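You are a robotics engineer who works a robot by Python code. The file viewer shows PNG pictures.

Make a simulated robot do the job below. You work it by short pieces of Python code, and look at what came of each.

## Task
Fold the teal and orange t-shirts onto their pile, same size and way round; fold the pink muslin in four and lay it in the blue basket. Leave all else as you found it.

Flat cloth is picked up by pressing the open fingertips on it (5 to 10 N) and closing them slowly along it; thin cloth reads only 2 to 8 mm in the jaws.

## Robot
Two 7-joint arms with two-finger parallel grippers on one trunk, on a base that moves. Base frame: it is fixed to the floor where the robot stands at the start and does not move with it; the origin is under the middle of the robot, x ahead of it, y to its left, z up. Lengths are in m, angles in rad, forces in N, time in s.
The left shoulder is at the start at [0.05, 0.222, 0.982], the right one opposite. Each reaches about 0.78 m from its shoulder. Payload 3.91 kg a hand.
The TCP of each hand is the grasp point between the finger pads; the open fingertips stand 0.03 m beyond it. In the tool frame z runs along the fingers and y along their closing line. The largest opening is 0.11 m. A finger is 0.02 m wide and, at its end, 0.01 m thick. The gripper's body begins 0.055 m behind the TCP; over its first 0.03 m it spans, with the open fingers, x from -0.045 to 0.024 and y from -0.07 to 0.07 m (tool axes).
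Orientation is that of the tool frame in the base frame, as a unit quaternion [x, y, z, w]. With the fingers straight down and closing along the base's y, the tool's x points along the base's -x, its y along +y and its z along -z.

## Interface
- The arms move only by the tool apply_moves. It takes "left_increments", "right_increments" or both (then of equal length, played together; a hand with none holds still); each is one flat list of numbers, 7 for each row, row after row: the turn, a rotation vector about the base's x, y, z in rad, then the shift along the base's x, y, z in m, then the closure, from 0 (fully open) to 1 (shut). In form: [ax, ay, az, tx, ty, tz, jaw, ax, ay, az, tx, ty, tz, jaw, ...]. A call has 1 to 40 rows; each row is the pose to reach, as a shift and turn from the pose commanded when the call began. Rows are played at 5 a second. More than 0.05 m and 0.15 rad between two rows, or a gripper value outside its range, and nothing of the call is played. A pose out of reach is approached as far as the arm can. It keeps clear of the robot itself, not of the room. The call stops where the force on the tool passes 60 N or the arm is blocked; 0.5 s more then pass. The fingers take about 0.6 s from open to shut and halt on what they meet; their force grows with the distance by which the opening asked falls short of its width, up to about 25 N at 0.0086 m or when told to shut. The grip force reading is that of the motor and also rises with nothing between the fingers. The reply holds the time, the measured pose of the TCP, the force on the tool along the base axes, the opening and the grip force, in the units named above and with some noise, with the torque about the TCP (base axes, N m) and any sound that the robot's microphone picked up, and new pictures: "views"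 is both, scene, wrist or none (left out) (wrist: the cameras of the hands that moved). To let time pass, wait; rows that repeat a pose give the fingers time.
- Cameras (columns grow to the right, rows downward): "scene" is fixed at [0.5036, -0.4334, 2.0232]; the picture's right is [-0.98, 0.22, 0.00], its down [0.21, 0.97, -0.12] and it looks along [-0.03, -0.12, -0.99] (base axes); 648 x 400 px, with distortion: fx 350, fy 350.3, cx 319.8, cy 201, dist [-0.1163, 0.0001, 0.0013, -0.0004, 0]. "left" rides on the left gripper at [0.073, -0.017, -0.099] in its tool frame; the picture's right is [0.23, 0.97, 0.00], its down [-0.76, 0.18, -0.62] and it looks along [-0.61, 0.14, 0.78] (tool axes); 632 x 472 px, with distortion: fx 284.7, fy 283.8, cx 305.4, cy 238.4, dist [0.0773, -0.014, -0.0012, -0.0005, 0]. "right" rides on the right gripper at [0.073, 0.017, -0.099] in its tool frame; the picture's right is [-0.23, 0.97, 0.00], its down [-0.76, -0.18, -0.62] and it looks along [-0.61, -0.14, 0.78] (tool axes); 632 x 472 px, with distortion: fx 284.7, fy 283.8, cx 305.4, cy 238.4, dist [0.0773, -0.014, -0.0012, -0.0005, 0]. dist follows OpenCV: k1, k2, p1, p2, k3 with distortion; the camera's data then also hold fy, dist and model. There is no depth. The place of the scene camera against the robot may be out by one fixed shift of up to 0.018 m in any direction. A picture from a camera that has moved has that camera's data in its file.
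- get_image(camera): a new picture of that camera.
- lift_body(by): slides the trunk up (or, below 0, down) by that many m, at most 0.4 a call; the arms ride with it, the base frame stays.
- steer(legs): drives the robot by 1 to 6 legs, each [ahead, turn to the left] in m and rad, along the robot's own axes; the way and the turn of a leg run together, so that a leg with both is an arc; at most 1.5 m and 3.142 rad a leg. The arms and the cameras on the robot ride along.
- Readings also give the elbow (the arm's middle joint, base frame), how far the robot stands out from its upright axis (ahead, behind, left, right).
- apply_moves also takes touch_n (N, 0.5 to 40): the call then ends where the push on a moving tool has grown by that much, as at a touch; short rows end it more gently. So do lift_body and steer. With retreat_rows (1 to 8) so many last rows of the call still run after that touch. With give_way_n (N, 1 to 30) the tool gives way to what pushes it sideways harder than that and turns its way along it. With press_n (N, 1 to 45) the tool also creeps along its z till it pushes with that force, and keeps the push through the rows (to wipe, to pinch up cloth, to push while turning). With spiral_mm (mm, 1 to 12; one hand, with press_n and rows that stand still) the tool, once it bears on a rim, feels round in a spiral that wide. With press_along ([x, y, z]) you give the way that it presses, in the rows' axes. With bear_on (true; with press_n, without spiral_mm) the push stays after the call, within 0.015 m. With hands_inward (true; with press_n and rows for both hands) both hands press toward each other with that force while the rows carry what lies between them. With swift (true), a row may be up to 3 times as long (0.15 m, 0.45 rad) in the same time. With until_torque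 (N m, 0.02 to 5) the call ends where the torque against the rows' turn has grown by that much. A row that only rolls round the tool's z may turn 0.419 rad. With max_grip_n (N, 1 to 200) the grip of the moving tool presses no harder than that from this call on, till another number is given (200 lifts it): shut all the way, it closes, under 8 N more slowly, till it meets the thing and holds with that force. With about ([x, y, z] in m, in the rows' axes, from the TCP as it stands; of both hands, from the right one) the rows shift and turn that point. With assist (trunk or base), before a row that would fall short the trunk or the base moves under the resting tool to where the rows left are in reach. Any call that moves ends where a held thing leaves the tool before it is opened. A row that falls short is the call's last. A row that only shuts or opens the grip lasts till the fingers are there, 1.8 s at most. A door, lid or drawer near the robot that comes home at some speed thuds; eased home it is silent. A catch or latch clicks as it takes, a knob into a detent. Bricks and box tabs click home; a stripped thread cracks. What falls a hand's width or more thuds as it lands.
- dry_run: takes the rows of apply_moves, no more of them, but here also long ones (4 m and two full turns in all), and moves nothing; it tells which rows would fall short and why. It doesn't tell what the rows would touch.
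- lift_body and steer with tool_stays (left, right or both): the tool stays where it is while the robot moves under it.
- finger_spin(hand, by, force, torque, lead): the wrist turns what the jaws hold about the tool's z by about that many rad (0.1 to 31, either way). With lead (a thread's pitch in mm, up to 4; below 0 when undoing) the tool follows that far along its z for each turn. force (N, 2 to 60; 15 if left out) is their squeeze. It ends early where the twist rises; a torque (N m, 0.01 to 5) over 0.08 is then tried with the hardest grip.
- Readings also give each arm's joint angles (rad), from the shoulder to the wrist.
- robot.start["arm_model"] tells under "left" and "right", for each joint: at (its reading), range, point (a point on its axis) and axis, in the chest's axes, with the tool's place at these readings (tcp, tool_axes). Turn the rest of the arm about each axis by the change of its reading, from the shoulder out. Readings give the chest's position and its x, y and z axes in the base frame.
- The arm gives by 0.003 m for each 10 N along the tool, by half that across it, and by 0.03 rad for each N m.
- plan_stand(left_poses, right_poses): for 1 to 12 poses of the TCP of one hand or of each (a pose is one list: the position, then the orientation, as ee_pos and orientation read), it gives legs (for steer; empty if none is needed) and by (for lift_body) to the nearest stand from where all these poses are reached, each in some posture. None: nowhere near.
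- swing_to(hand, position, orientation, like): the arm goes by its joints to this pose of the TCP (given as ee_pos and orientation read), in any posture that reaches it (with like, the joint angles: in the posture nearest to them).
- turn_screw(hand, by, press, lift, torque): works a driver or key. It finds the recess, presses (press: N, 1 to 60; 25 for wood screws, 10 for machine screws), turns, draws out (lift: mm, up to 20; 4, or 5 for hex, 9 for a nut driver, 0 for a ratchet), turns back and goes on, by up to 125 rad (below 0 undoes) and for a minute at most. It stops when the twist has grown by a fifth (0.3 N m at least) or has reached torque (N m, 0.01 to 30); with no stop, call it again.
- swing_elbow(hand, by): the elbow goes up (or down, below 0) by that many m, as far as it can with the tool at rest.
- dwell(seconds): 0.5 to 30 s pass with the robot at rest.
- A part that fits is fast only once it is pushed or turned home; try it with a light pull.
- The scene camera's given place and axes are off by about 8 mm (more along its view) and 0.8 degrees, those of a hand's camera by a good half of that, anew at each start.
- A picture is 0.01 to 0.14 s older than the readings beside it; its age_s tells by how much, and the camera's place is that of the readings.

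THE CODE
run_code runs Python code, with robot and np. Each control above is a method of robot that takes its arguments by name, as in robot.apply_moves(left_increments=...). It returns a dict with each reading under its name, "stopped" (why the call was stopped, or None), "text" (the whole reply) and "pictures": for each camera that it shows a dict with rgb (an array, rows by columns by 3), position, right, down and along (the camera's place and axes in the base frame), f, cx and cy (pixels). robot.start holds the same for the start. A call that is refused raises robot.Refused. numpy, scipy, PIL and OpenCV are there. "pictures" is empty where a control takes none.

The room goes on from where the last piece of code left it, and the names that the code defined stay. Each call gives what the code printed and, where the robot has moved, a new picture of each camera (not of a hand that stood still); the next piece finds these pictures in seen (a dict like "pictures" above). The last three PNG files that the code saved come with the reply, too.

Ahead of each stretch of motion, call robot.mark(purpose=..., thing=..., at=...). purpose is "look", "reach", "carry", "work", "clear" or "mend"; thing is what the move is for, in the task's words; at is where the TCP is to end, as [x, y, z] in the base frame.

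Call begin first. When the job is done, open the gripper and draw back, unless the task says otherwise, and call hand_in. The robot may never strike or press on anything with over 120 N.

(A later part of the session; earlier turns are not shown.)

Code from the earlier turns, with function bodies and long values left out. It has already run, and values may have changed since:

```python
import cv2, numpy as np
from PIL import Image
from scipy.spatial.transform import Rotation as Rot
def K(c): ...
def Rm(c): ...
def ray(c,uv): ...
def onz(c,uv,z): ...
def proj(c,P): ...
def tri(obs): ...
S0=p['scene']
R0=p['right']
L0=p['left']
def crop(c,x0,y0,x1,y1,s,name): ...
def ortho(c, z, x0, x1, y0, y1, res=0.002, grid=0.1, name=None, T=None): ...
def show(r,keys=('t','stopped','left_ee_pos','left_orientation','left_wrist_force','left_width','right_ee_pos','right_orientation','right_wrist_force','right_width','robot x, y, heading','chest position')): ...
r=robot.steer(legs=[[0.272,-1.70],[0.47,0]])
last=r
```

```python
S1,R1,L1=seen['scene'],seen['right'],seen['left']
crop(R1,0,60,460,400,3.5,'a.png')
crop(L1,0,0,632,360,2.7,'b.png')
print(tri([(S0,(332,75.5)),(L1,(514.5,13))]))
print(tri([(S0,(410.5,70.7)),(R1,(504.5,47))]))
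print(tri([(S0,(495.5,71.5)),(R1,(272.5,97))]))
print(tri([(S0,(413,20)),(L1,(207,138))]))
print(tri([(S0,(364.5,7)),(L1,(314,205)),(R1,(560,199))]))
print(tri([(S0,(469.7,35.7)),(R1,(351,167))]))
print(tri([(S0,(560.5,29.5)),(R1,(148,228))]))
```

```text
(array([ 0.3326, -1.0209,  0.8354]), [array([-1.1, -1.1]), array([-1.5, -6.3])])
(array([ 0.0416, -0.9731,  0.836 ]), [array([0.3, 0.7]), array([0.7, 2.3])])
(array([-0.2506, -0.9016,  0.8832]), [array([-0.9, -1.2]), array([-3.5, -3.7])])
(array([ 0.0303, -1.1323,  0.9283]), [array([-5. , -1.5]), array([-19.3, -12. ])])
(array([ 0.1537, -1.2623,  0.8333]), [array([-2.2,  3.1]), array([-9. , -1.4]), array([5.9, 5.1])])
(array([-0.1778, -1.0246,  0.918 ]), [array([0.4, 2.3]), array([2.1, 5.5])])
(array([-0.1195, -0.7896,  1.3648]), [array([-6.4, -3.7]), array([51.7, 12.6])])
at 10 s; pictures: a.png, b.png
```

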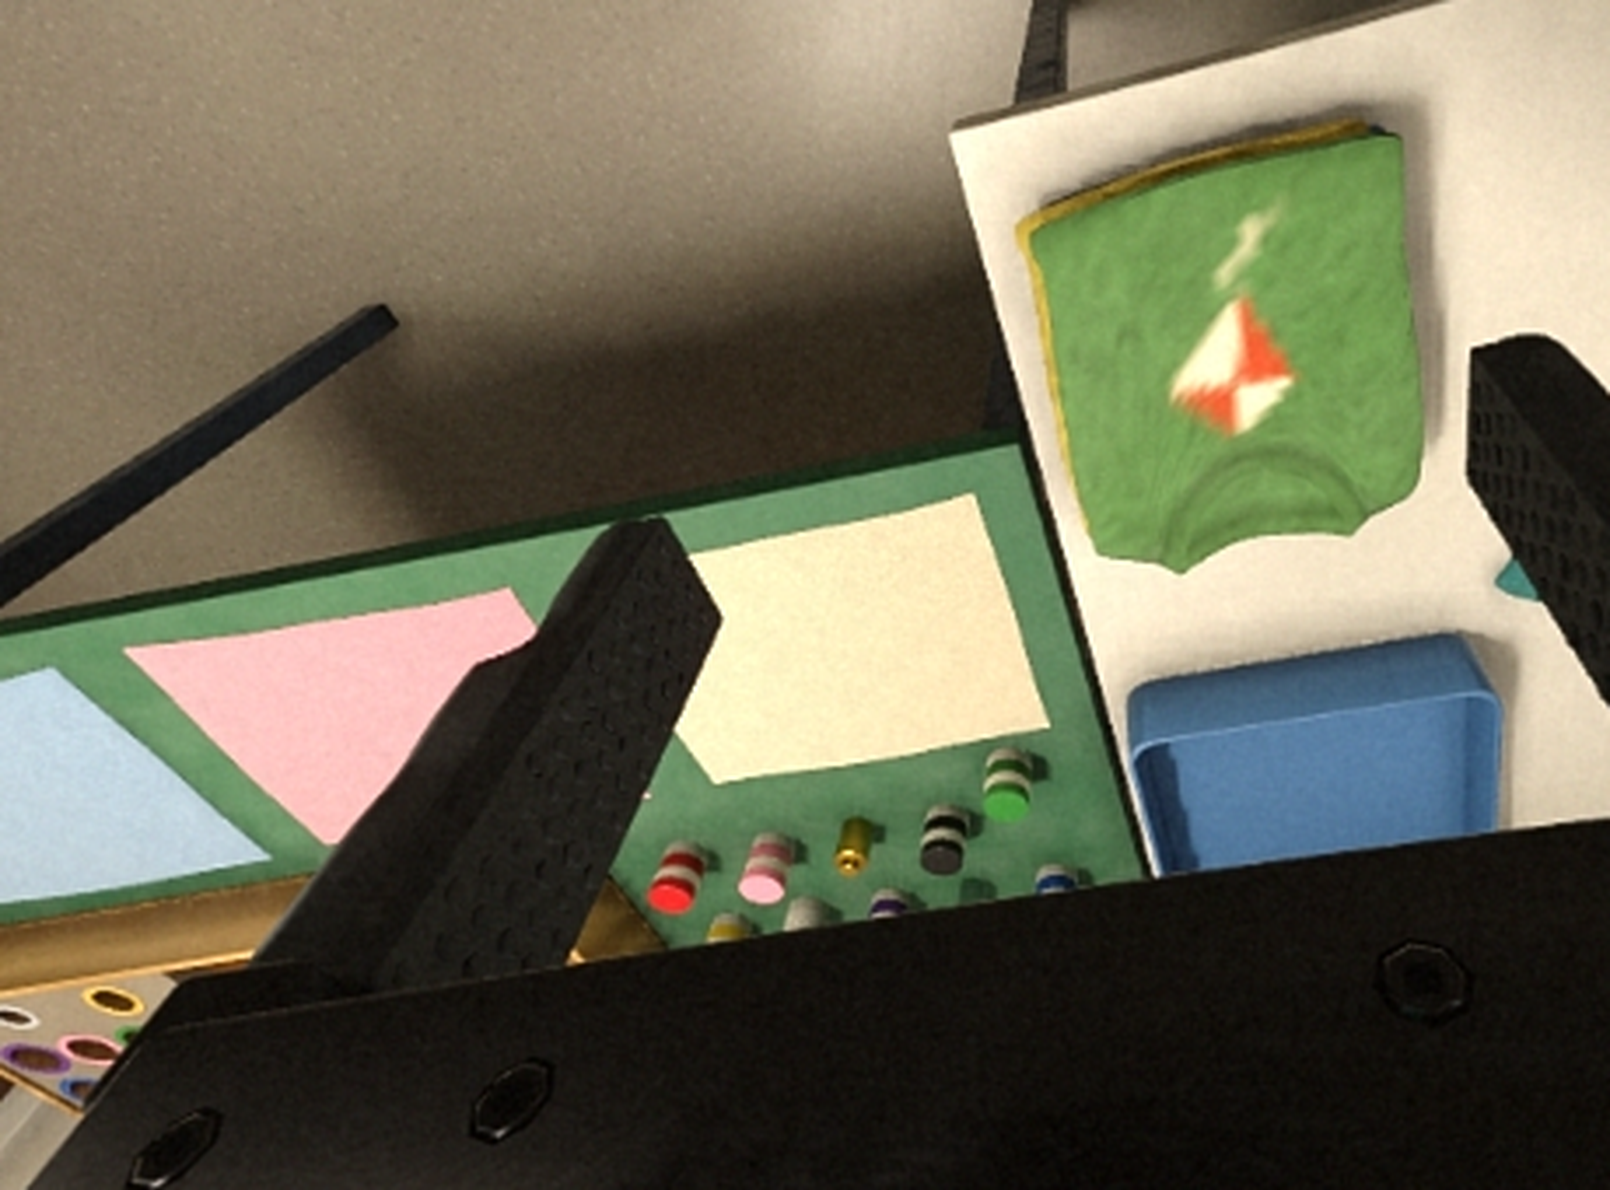

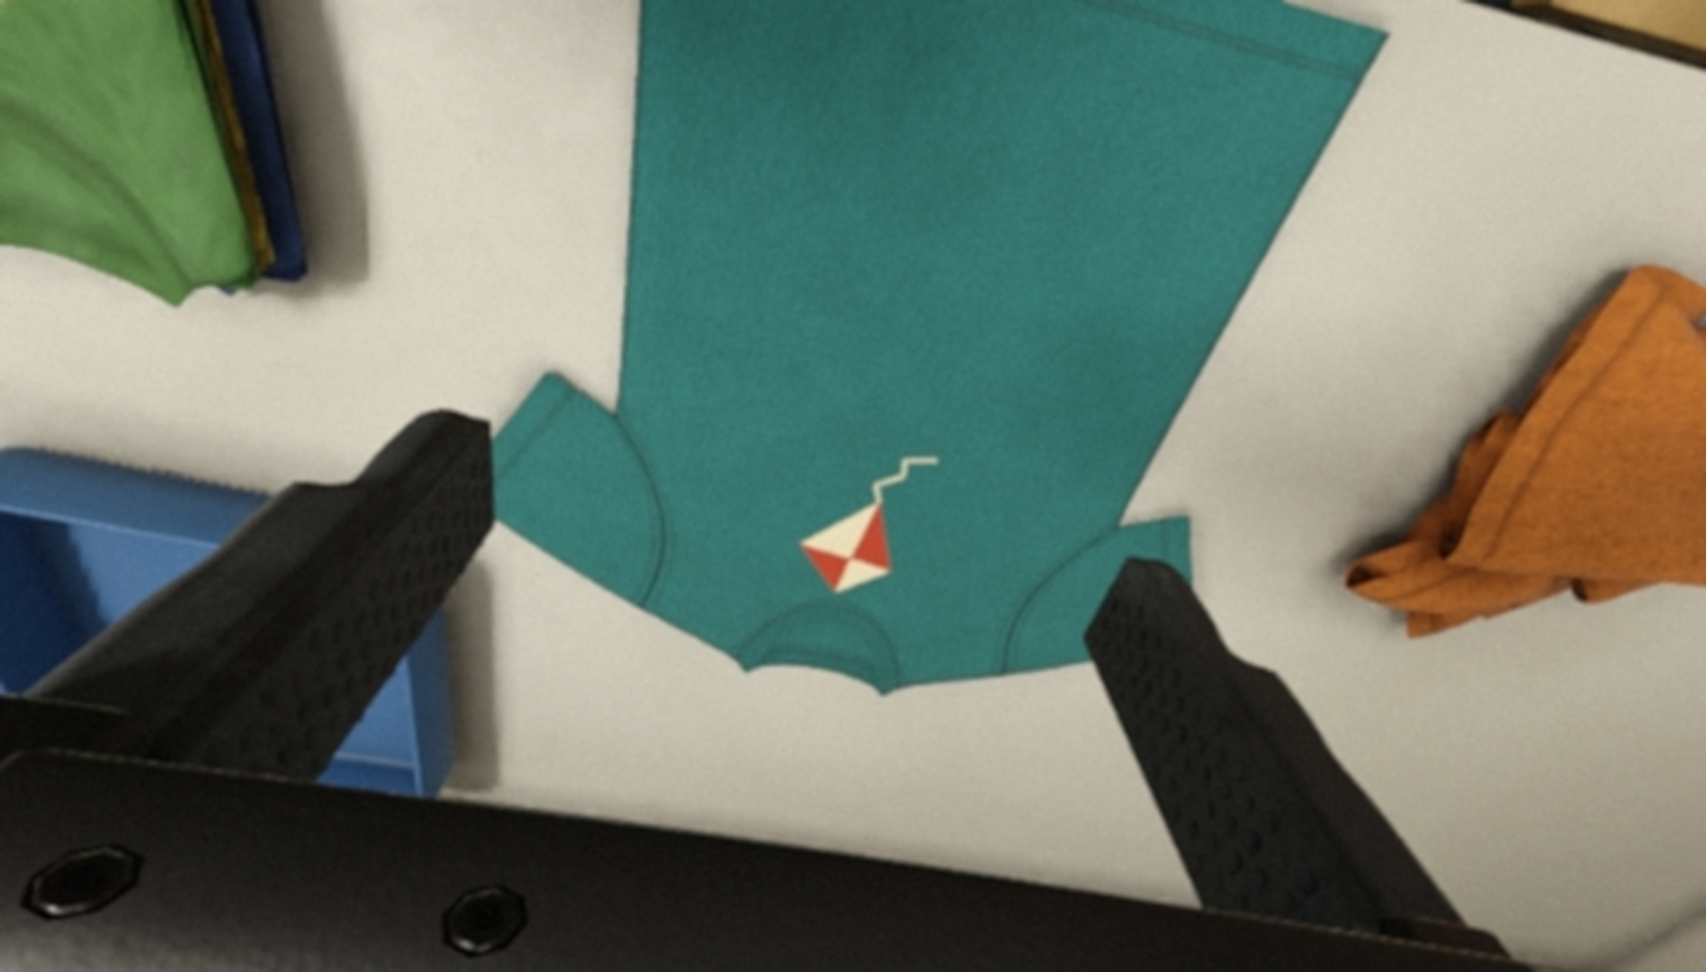

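```python
TW=(0,0,np.deg2rad(172.6))
RW=Rot.from_euler('z',TW[2]).as_matrix()
def W2B(P): return np.array(P,float)@RW.T
def B2W(P): return np.array(P,float)@RW
for z in [0.82,0.83,0.84,0.85,0.86]:
    print(z)
    print(' S',B2W(onz(S0,[(332,75.5),(410.5,70.7),(495.5,71.5),(364.5,7),(413,20),(318,26)],z))[:,:2].round(3).tolist())
    print(' L',B2W(onz(L1,[(514.5,13),(314,205),(204.5,138),(440,191.5),(276.5,248.5),(327.5,257)],z))[:,:2].round(3).tolist())
    print(' R',B2W(onz(R1,[(504.5,47),(272.5,97),(560,199)],z))[:,:2].round(3).tolist())
ZT=0.845
for n,c in (('a',S0),('b',L1),('c',R1)):
    ortho(c,ZT,-1.15,0.4,0.8,1.7,0.001,0.1,n+'.png',TW)
```

```text
0.82
 S [[-0.456, 0.973], [-0.162, 0.971], [0.174, 0.952], [-0.302, 1.255], [-0.119, 1.186], [-0.49, 1.184]]
 L [[-0.475, 0.972], [-0.331, 1.239], [-0.163, 1.172], [-0.511, 1.174], [-0.289, 1.342], [-0.383, 1.342]]
 R [[-0.174, 0.961], [0.139, 0.943], [-0.313, 1.229]]
0.83
 S [[-0.457, 0.967], [-0.165, 0.966], [0.167, 0.947], [-0.304, 1.248], [-0.123, 1.179], [-0.49, 1.177]]
 L [[-0.469, 0.973], [-0.329, 1.233], [-0.166, 1.168], [-0.505, 1.169], [-0.288, 1.334], [-0.38, 1.333]]
 R [[-0.168, 0.958], [0.137, 0.941], [-0.305, 1.221]]
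0.84
 S [[-0.458, 0.962], [-0.168, 0.961], [0.161, 0.942], [-0.306, 1.241], [-0.127, 1.173], [-0.491, 1.17]]
 L [[-0.464, 0.974], [-0.328, 1.227], [-0.168, 1.164], [-0.498, 1.165], [-0.287, 1.325], [-0.377, 1.324]]
 R [[-0.163, 0.956], [0.136, 0.94], [-0.297, 1.213]]
0.85
 S [[-0.459, 0.957], [-0.172, 0.956], [0.155, 0.938], [-0.308, 1.233], [-0.13, 1.166], [-0.491, 1.164]]
 L [[-0.458, 0.975], [-0.326, 1.221], [-0.171, 1.159], [-0.492, 1.161], [-0.287, 1.317], [-0.374, 1.316]]
 R [[-0.158, 0.954], [0.134, 0.938], [-0.289, 1.205]]
0.86
 S [[-0.46, 0.952], [-0.175, 0.951], [0.149, 0.933], [-0.31, 1.226], [-0.134, 1.159], [-0.492, 1.157]]
 L [[-0.453, 0.976], [-0.324, 1.215], [-0.173, 1.155], [-0.485, 1.157], [-0.286, 1.308], [-0.37, 1.307]]
 R [[-0.153, 0.951], [0.133, 0.936], [-0.28, 1.197]]
at 10 s; pictures: a.png, b.png, c.png
```

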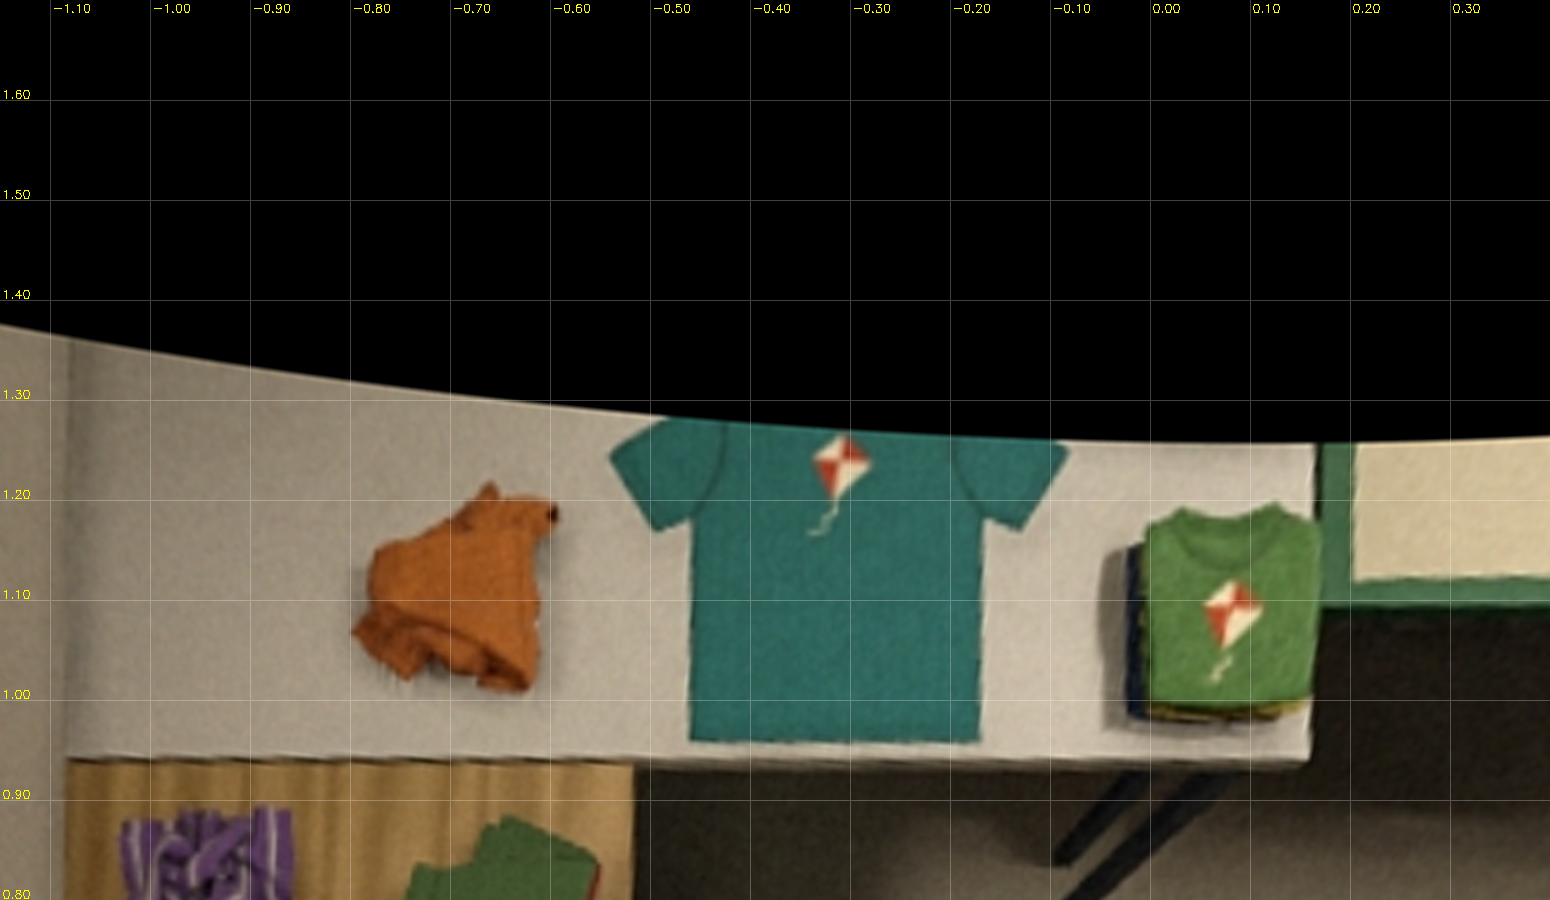

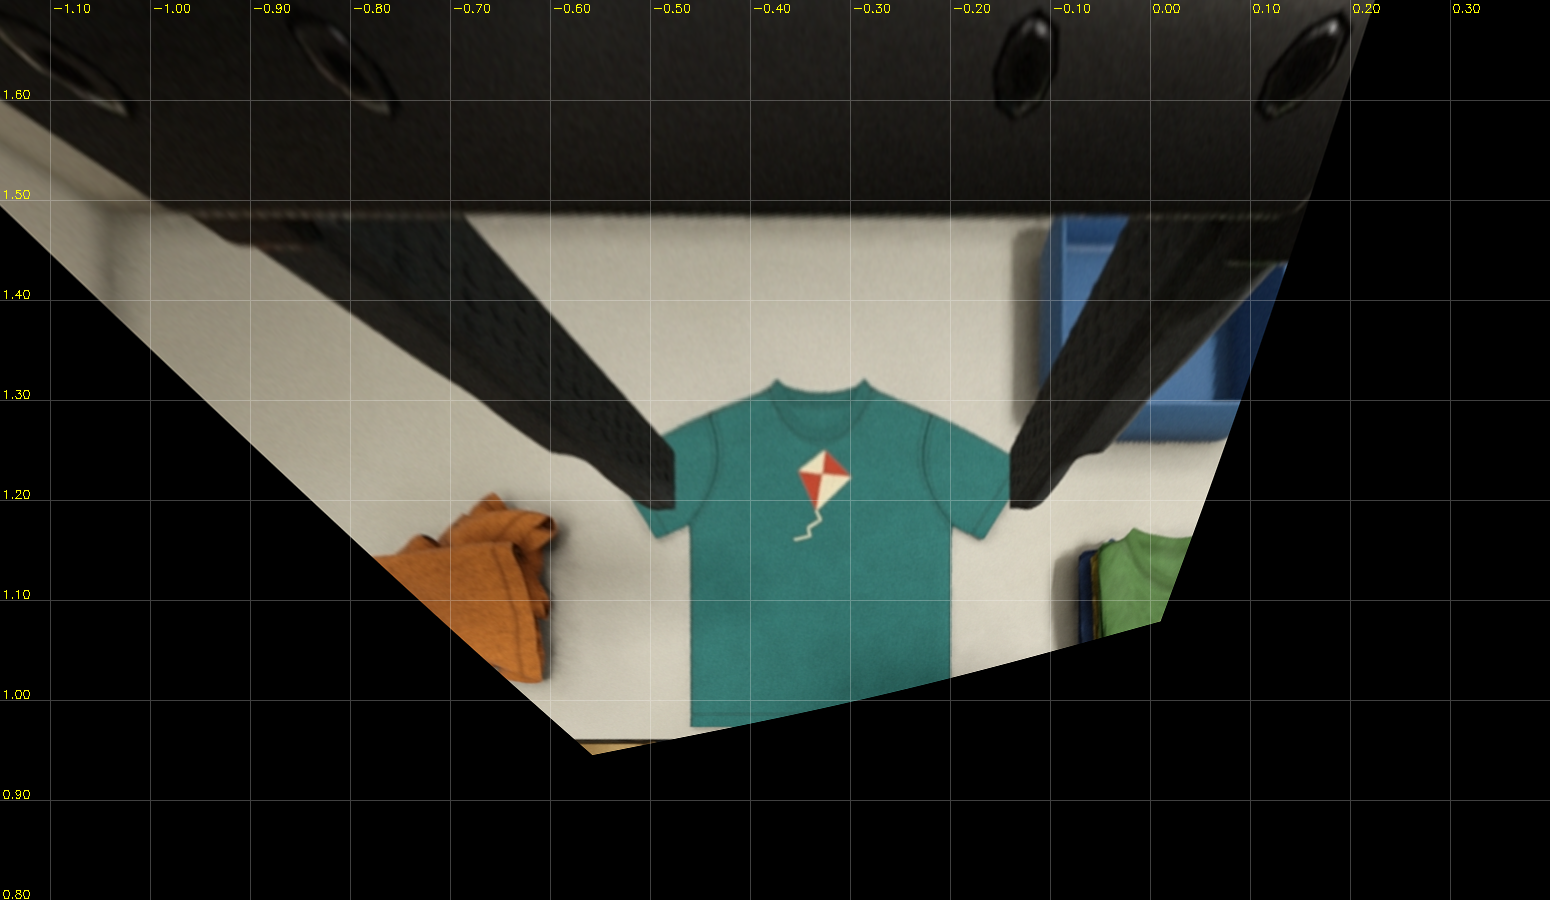

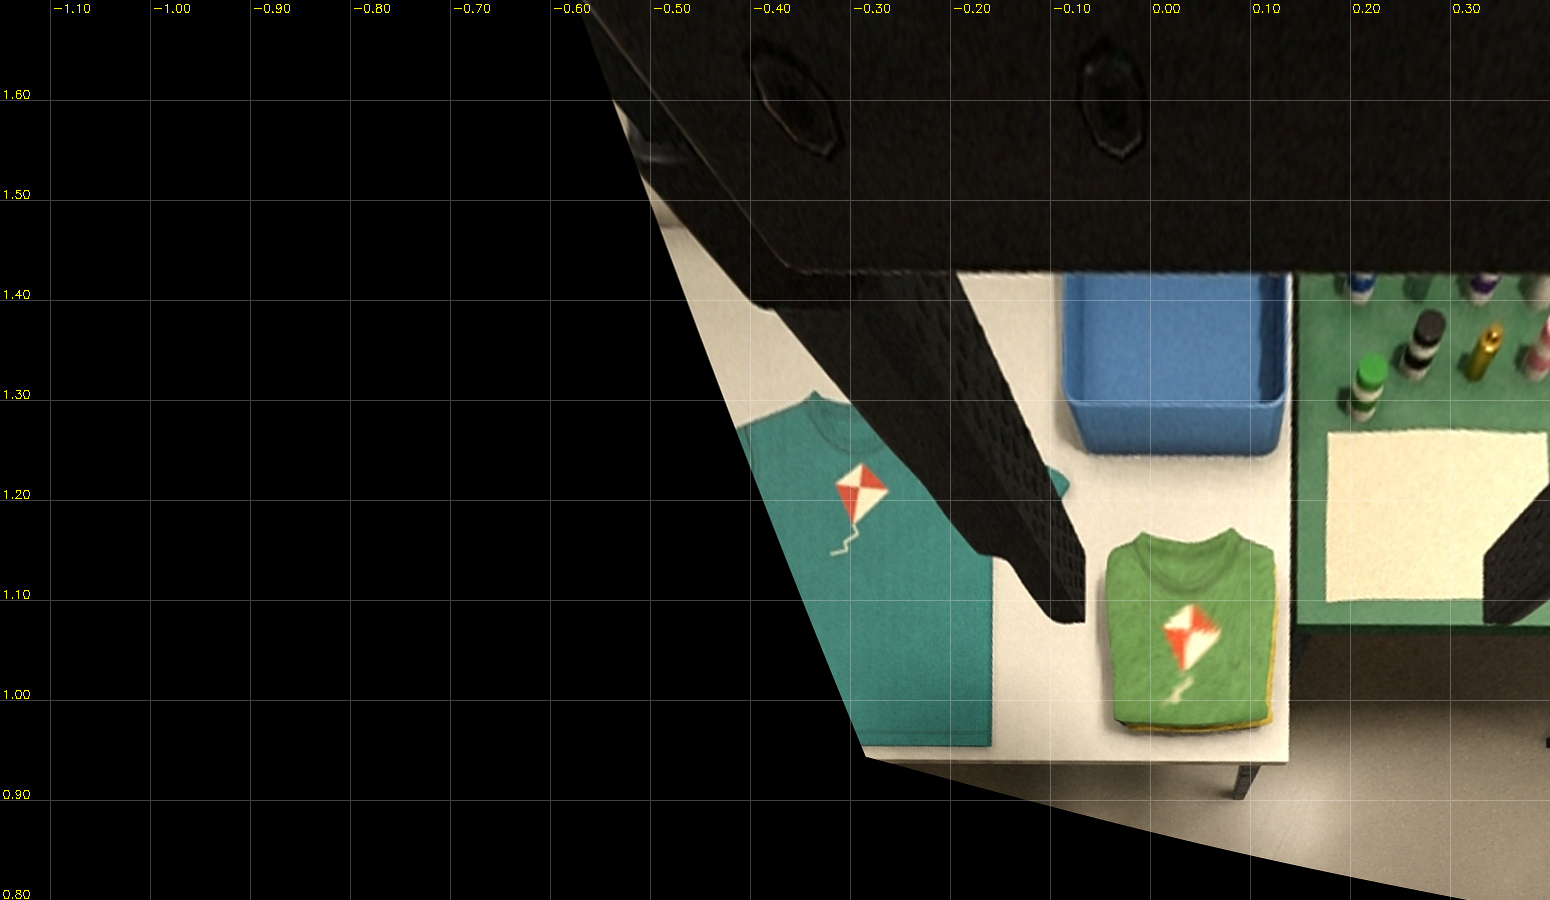

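```python
from scipy.optimize import least_squares
CAL={'scene':np.zeros(6),'left':np.zeros(6),'right':np.zeros(6)}
def corr(c,p6):
    R=Rm(c); R2=Rot.from_rotvec(p6[3:]).as_matrix()@R
    d=dict(c); d['position']=np.array(c['position'])+p6[:3]@R
    d['right'],d['down'],d['along']=R2
    return d
def C(c,n): return corr(c,CAL[n])
feats=[ # (on white table?, observations)
 (1,[('scene',S0,(332,75.5)),('left',L1,(514.5,13))]),
 (1,[('scene',S0,(410.5,70.7)),('right',R1,(504.5,47))]),
 (1,[('scene',S0,(495.5,71.5)),('right',R1,(272.5,97))]),
 (1,[('scene',S0,(364.3,6.8)),('left',L1,(314.5,205.5)),('right',R1,(560,199))]),
 (1,[('scene',S0,(413,20)),('left',L1,(204.5,138))]),
 (1,[('scene',S0,(318,26)),('left',L1,(440,191.5))]),
 (1,[('scene',S0,(357.5,23.5)),('left',L1,(347,170.5)),('right',R1,(595,162))]),
 (1,[('scene',S0,(403.3,18.3)),('left',L1,(229,152.5))]),
 (1,[('scene',S0,(326.8,22.3)),('left',L1,(414.5,194))]),
 (1,[('scene',S0,(421.7,2.5)),('right',R1,(427.5,226))]),
 (1,[('left',L1,(327.5,257)),('right',R1,(571,239.5))]),
 (0,[('scene',S0,(469.5,35.5)),('right',R1,(353,170))]),
 (0,[('scene',S0,(496.8,30)),('right',R1,(278,201))]),
 (0,[('scene',S0,(551.5,29.8)),('right',R1,(186,220))][:1]),
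 (0,[('scene',S0,(607.3,34)),('right',R1,(35.5,245.5))]),
 (0,[('scene',S0,(560.7,30)),('right',R1,(146,228))]),
 (0,[('scene',S0,(432,126)),('right',R1,(301,56))]),
 (0,[('scene',S0,(563.5,96)),('right',R1,(111,150))]),
 (0,[('scene',S0,(341,286.8)),('right',R0,(333,231))]),
 (0,[('scene',S0,(314,275.3)),('right',R0,(310,278))]),
 (0,[('scene',S0,(310.5,225.5)),('right',R0,(209,283))]),
 (0,[('scene',S0,(346.5,363)),('left',L0,(183,164))]),
]
feats=[f for f in feats if len(f[1])>1]
def BA(feats,z0=0.80,zsig=0.05):
    P0=np.array([tri([(c,uv) for n,c,uv in f[1]])[0] for f in feats])
    def res(x):
        cal={'scene':x[:6],'left':x[6:12],'right':x[12:18]}; z=x[18]; P=x[19:].reshape(-1,3)
        r=[x[:3]/0.012,x[3:6]/0.010,x[6:9]/0.003,x[9:12]/0.005,x[12:15]/0.003,x[15:18]/0.005,[(z-z0)/zsig]]
        for f,Pi in zip(feats,P):
            if f[0]: r.append([(Pi[2]-z)/0.001])
            for n,c,uv in f[1]:
                r.append((proj(corr(c,cal[n]),Pi)[0]-uv)/(0.6 if n=='scene' else 1.0))
        return np.concatenate(r)
    s=least_squares(res,np.r_[np.zeros(18),z0,P0.ravel()],loss='soft_l1')
    x=s.x; cal={'scene':x[:6],'left':x[6:12],'right':x[12:18]}
    for f,Pi in zip(feats,x[19:].reshape(-1,3)):
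        print(B2W(Pi).round(3),[(proj(corr(c,cal[n]),Pi)[0]-uv).round(1).tolist() for n,c,uv in f[1]])
    return cal,x[18]
cal,ZT=BA(feats); print(cal,ZT); CAL.update(cal)
for n,c,k in (('a',S0,'scene'),('b',L1,'left'),('c',R1,'right')):
    ortho(C(c,k),ZT,-1.15,0.4,0.8,1.7,0.001,0.1,n+'.png',TW)
```

```text
[-0.488  0.97   0.79 ] [[0.0, 0.2], [-0.0, 0.1]]
[-0.189  0.969  0.79 ] [[0.4, -0.0], [0.3, 0.1]]
[0.144 0.95  0.79 ] [[0.1, -0.1], [0.1, -0.1]]
[-0.336  1.257  0.791] [[-0.2, 0.3], [1.0, -0.4], [-0.9, 1.1]]
[-0.153  1.185  0.79 ] [[-0.5, 0.2], [-0.4, 0.1]]
[-0.526  1.186  0.79 ] [[-0.4, -0.1], [-0.4, -0.3]]
[-0.369  1.185  0.79 ] [[0.3, -0.2], [0.3, 0.4], [-0.2, -0.7]]
[-0.188  1.198  0.79 ] [[-0.1, -0.4], [-0.0, -0.3]]
[-0.489  1.2    0.79 ] [[-0.1, -0.1], [-0.0, -0.1]]
[-0.102  1.265  0.79 ] [[0.4, 0.1], [0.5, 0.3]]
[-0.388  1.368  0.79 ] [[-0.5, 0.2], [0.3, -0.3]]
[0.039 1.075 0.843] [[0.0, 0.2], [0.1, 0.3]]
[0.193 1.139 0.778] [[-0.0, -0.1], [-0.1, -0.1]]
[0.711 1.122 0.803] [[-0.1, 0.2], [-0.0, 0.3]]
[0.483 1.138 0.786] [[0.0, -0.0], [0.1, -0.0]]
[0.12  0.994 0.019] [[-0.1, -0.1], [-0.2, -0.2]]
[ 1.063  1.169 -0.034] [[-0.1, 0.0], [-0.1, 0.0]]
[-0.519  0.202  0.795] [[0.0, -0.3], [0.3, 0.0]]
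[-0.609  0.246  0.802] [[-0.0, 0.4], [-0.6, -0.1]]
[-0.608  0.418  0.797] [[0.0, -0.0], [0.0, 0.0]]
[-0.52  -0.058  0.795] [[0.1, -0.2], [0.1, 0.1]]
{'scene': array([0.0059, 0.0123, 0.006 , 0.0028, 0.026 , 0.0088]), 'left': array([-0.0011, -0.0001,  0.0007, -0.0006,  0.0033,  0.0008]), 'right': array([ 0.0008,  0.0014, -0.0003,  0.001 ,  0.0021,  0.0015])} 0.7902675716431113
at 10 s; pictures: a.png, b.png, c.png
```

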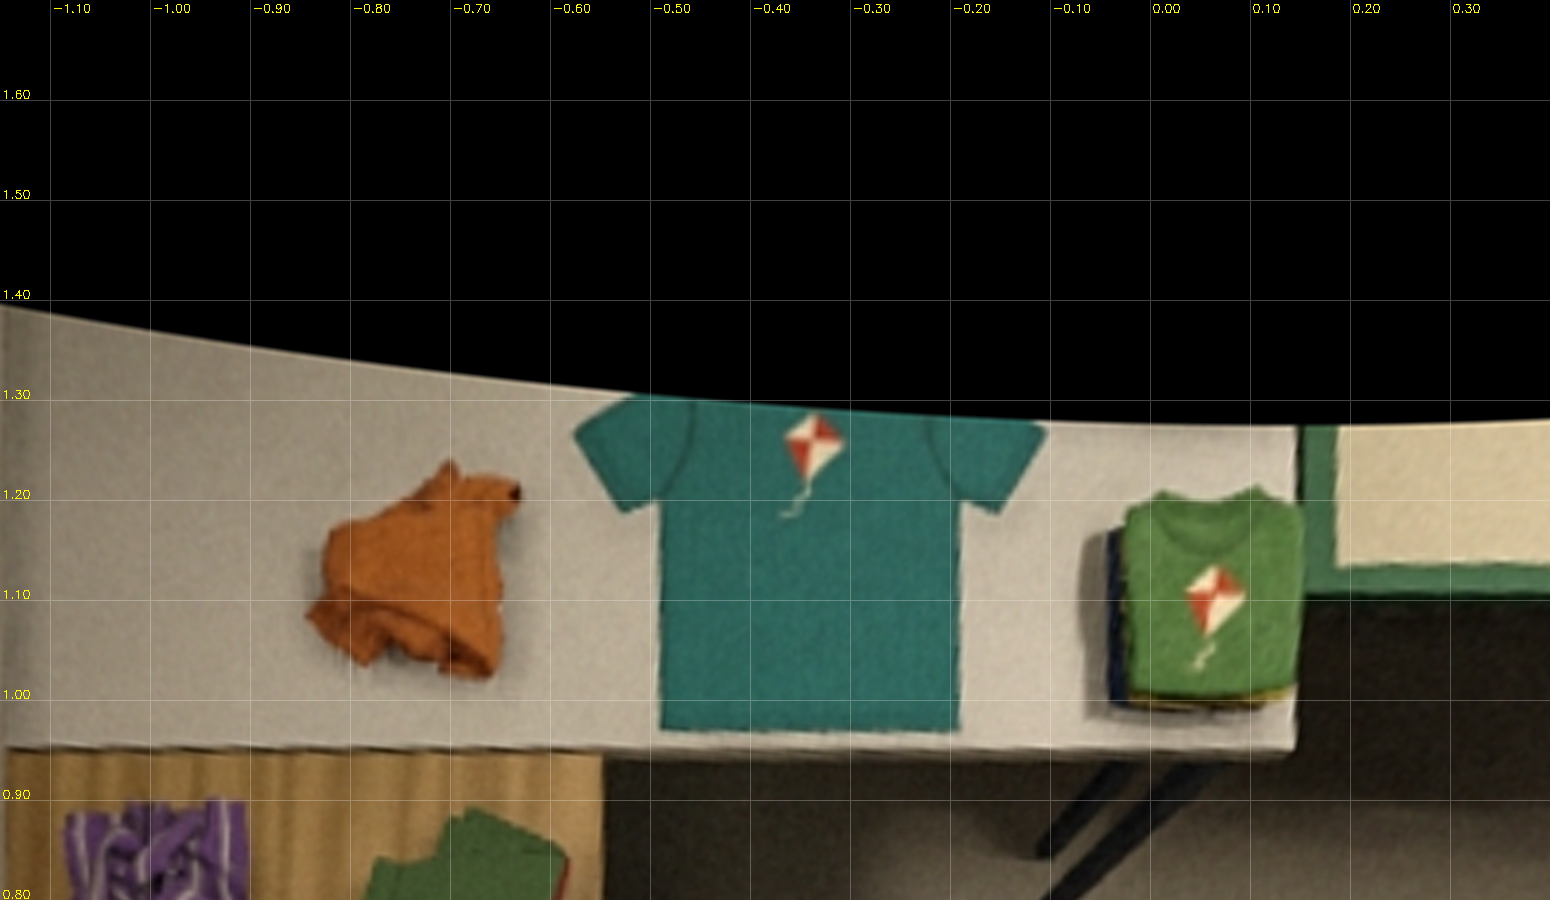

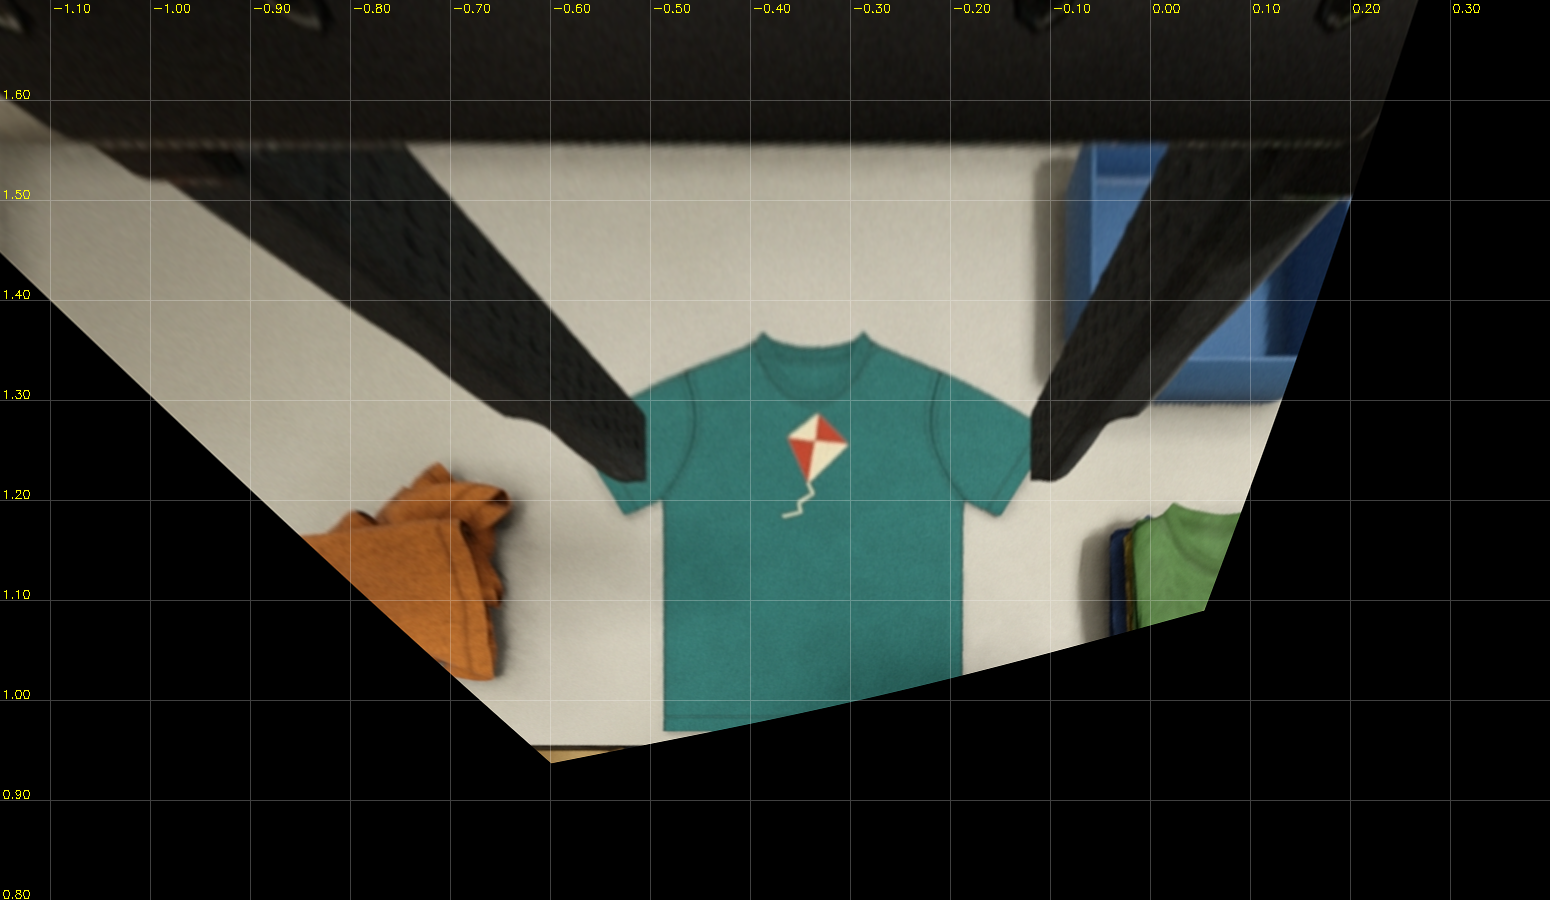

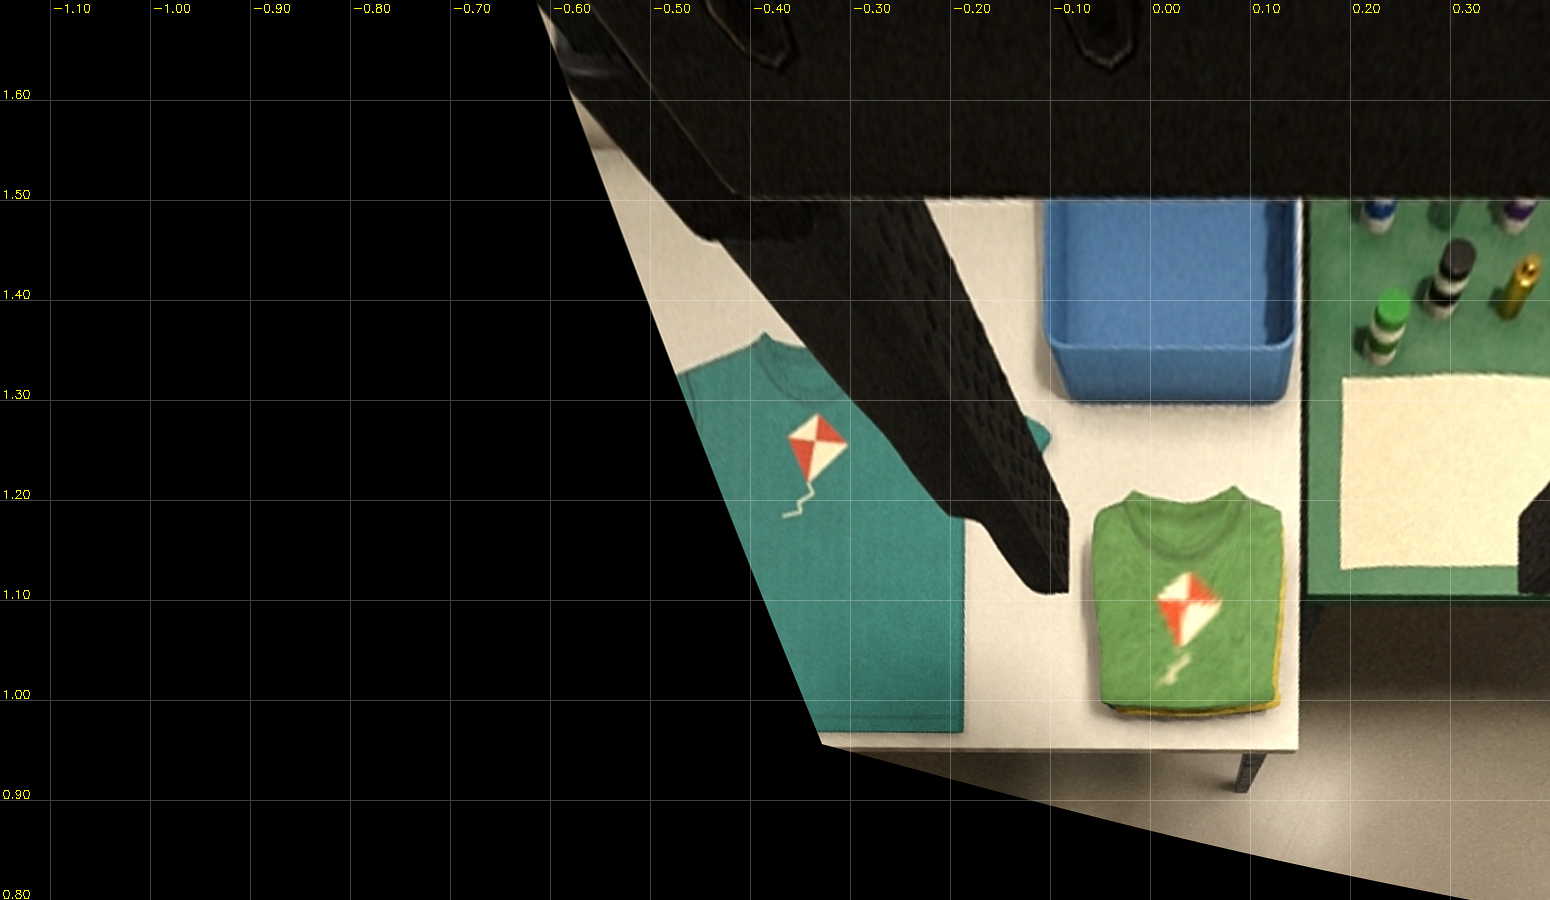

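```python
from scipy.interpolate import PchipInterpolator, CubicSpline
from scipy.spatial.transform import Slerp
AM=robot.start['arm_model']
def fk(h,q,full=False):
    m=AM[h]; R=np.eye(3); t=np.zeros(3); pts=[];axs=[]
    for i in range(7):
        a=np.array(m['axis'][i]);a=a/np.linalg.norm(a); p0=np.array(m['point'][i])
        pts.append(R@p0+t); axs.append(R@a)
        Ri=Rot.from_rotvec(a*(q[i]-m['at'][i])).as_matrix()
        t=t+R@(p0-Ri@p0); R=R@Ri
    P=R@np.array(m['tcp'])+t; Rt=R@np.array(m['tool_axes']).T
    return (P,Rt,np.array(pts),np.array(axs)) if full else (P,Rt)
RD=np.array([[0,-1,0],[-1,0,0],[0,0,-1.]]).T
def ori(yaw=0,pitch=0,roll=0):
    return Rot.from_euler('x',pitch,degrees=True)*Rot.from_euler('y',roll,degrees=True)*Rot.from_euler('z',yaw,degrees=True)*Rot.from_matrix(RD)
RWr=Rot.from_matrix(RW)
def pose(h,r=None):
    r=r or last
    return B2W(r[h+'_ee_pos']), RWr.inv()*Rot.from_quat(r[h+'_orientation'])
def stand(r=None):
    r=r or last; x,y,th=r['robot x, y, heading']; c=B2W(r['chest position'])
    return np.array([c[0],c[1],c[2],(th-TW[2]+np.pi)%(2*np.pi)-np.pi])
def ik(h,P,R,q0,st):
    Rc=Rot.from_euler('z',st[3]).as_matrix(); Pc=Rc.T@(np.array(P)-st[:3]); Rt=Rc.T@R.as_matrix()
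    rg=np.array(AM[h]['range']); q0=np.clip(q0,rg[:,0]+0.031,rg[:,1]-0.031)
    def res(q):
        p_,R_=fk(h,q)
        return np.r_[(p_-Pc)*100,Rot.from_matrix(R_@Rt.T).as_rotvec()*20,(q-q0)*0.05]
    s=least_squares(res,q0,bounds=(rg[:,0]+0.03,rg[:,1]-0.03),max_nfev=60)
    e=res(s.x); pts=fk(h,s.x,True)[2]@Rc.T+st[:3]
    return s.x,np.linalg.norm(e[:3])/100,np.linalg.norm(e[3:6])/20,pts
print(stand(), pose('left')[0], pose('right')[0])
for h in ('left','right'): print(fk(h,last[h+'_joint angles'])[0])
crop(S1,290,50,580,240,6,'a.png')
S1c=C(S1,'scene')
for nm,uv,z in [('wheel L',(353,195),0.1),('wheel L front',(360,177),0.1),('kneeL',(372,138),0.45),('hipL',(389,175),0.7),('handle',(335,217),0.7),('chest front',(450,90),1.1)]:
    print(nm,B2W(onz(S1c,uv,z)))
ortho(C(R1,'right'),0.843,-0.15,0.2,0.9,1.3,0.0004,0.05,'b.png',TW)
ortho(C(S0,'scene'),0.79,-1.2,0.4,-0.3,1.0,0.0015,0.1,'c.png',TW)
print(B2W(onz(C(R0,'right'),[(134,139),(381,115)],0.0)),B2W(onz(C(L0,'left'),[(250,78),(258,122)],0.0)))
```

```text
[-0.1813  0.6271  1.132   1.5737] [-0.2794  1.0822  1.1084] [0.086  0.9292 1.1844]
[ 0.4555  0.0971 -0.0239]
[ 0.3015 -0.2677  0.0526]
wheel L [[-0.3948  0.6051  0.1   ]]
wheel L front [[-0.347   0.7026  0.1   ]]
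kneeL [[-0.3117  0.817   0.45  ]]
hipL [[-0.2992  0.5922  0.7   ]]
handle [[-0.5183  0.4483  0.7   ]]
chest front [[-0.1767  0.7483  1.1   ]]
[[-0.6017  0.9208  0.    ]
 [-0.6018 -0.0317  0.    ]] [[-0.6011 -0.0229  0.    ]
 [-0.7223 -0.0793  0.    ]]
at 10 s; pictures: a.png, b.png, c.png
```

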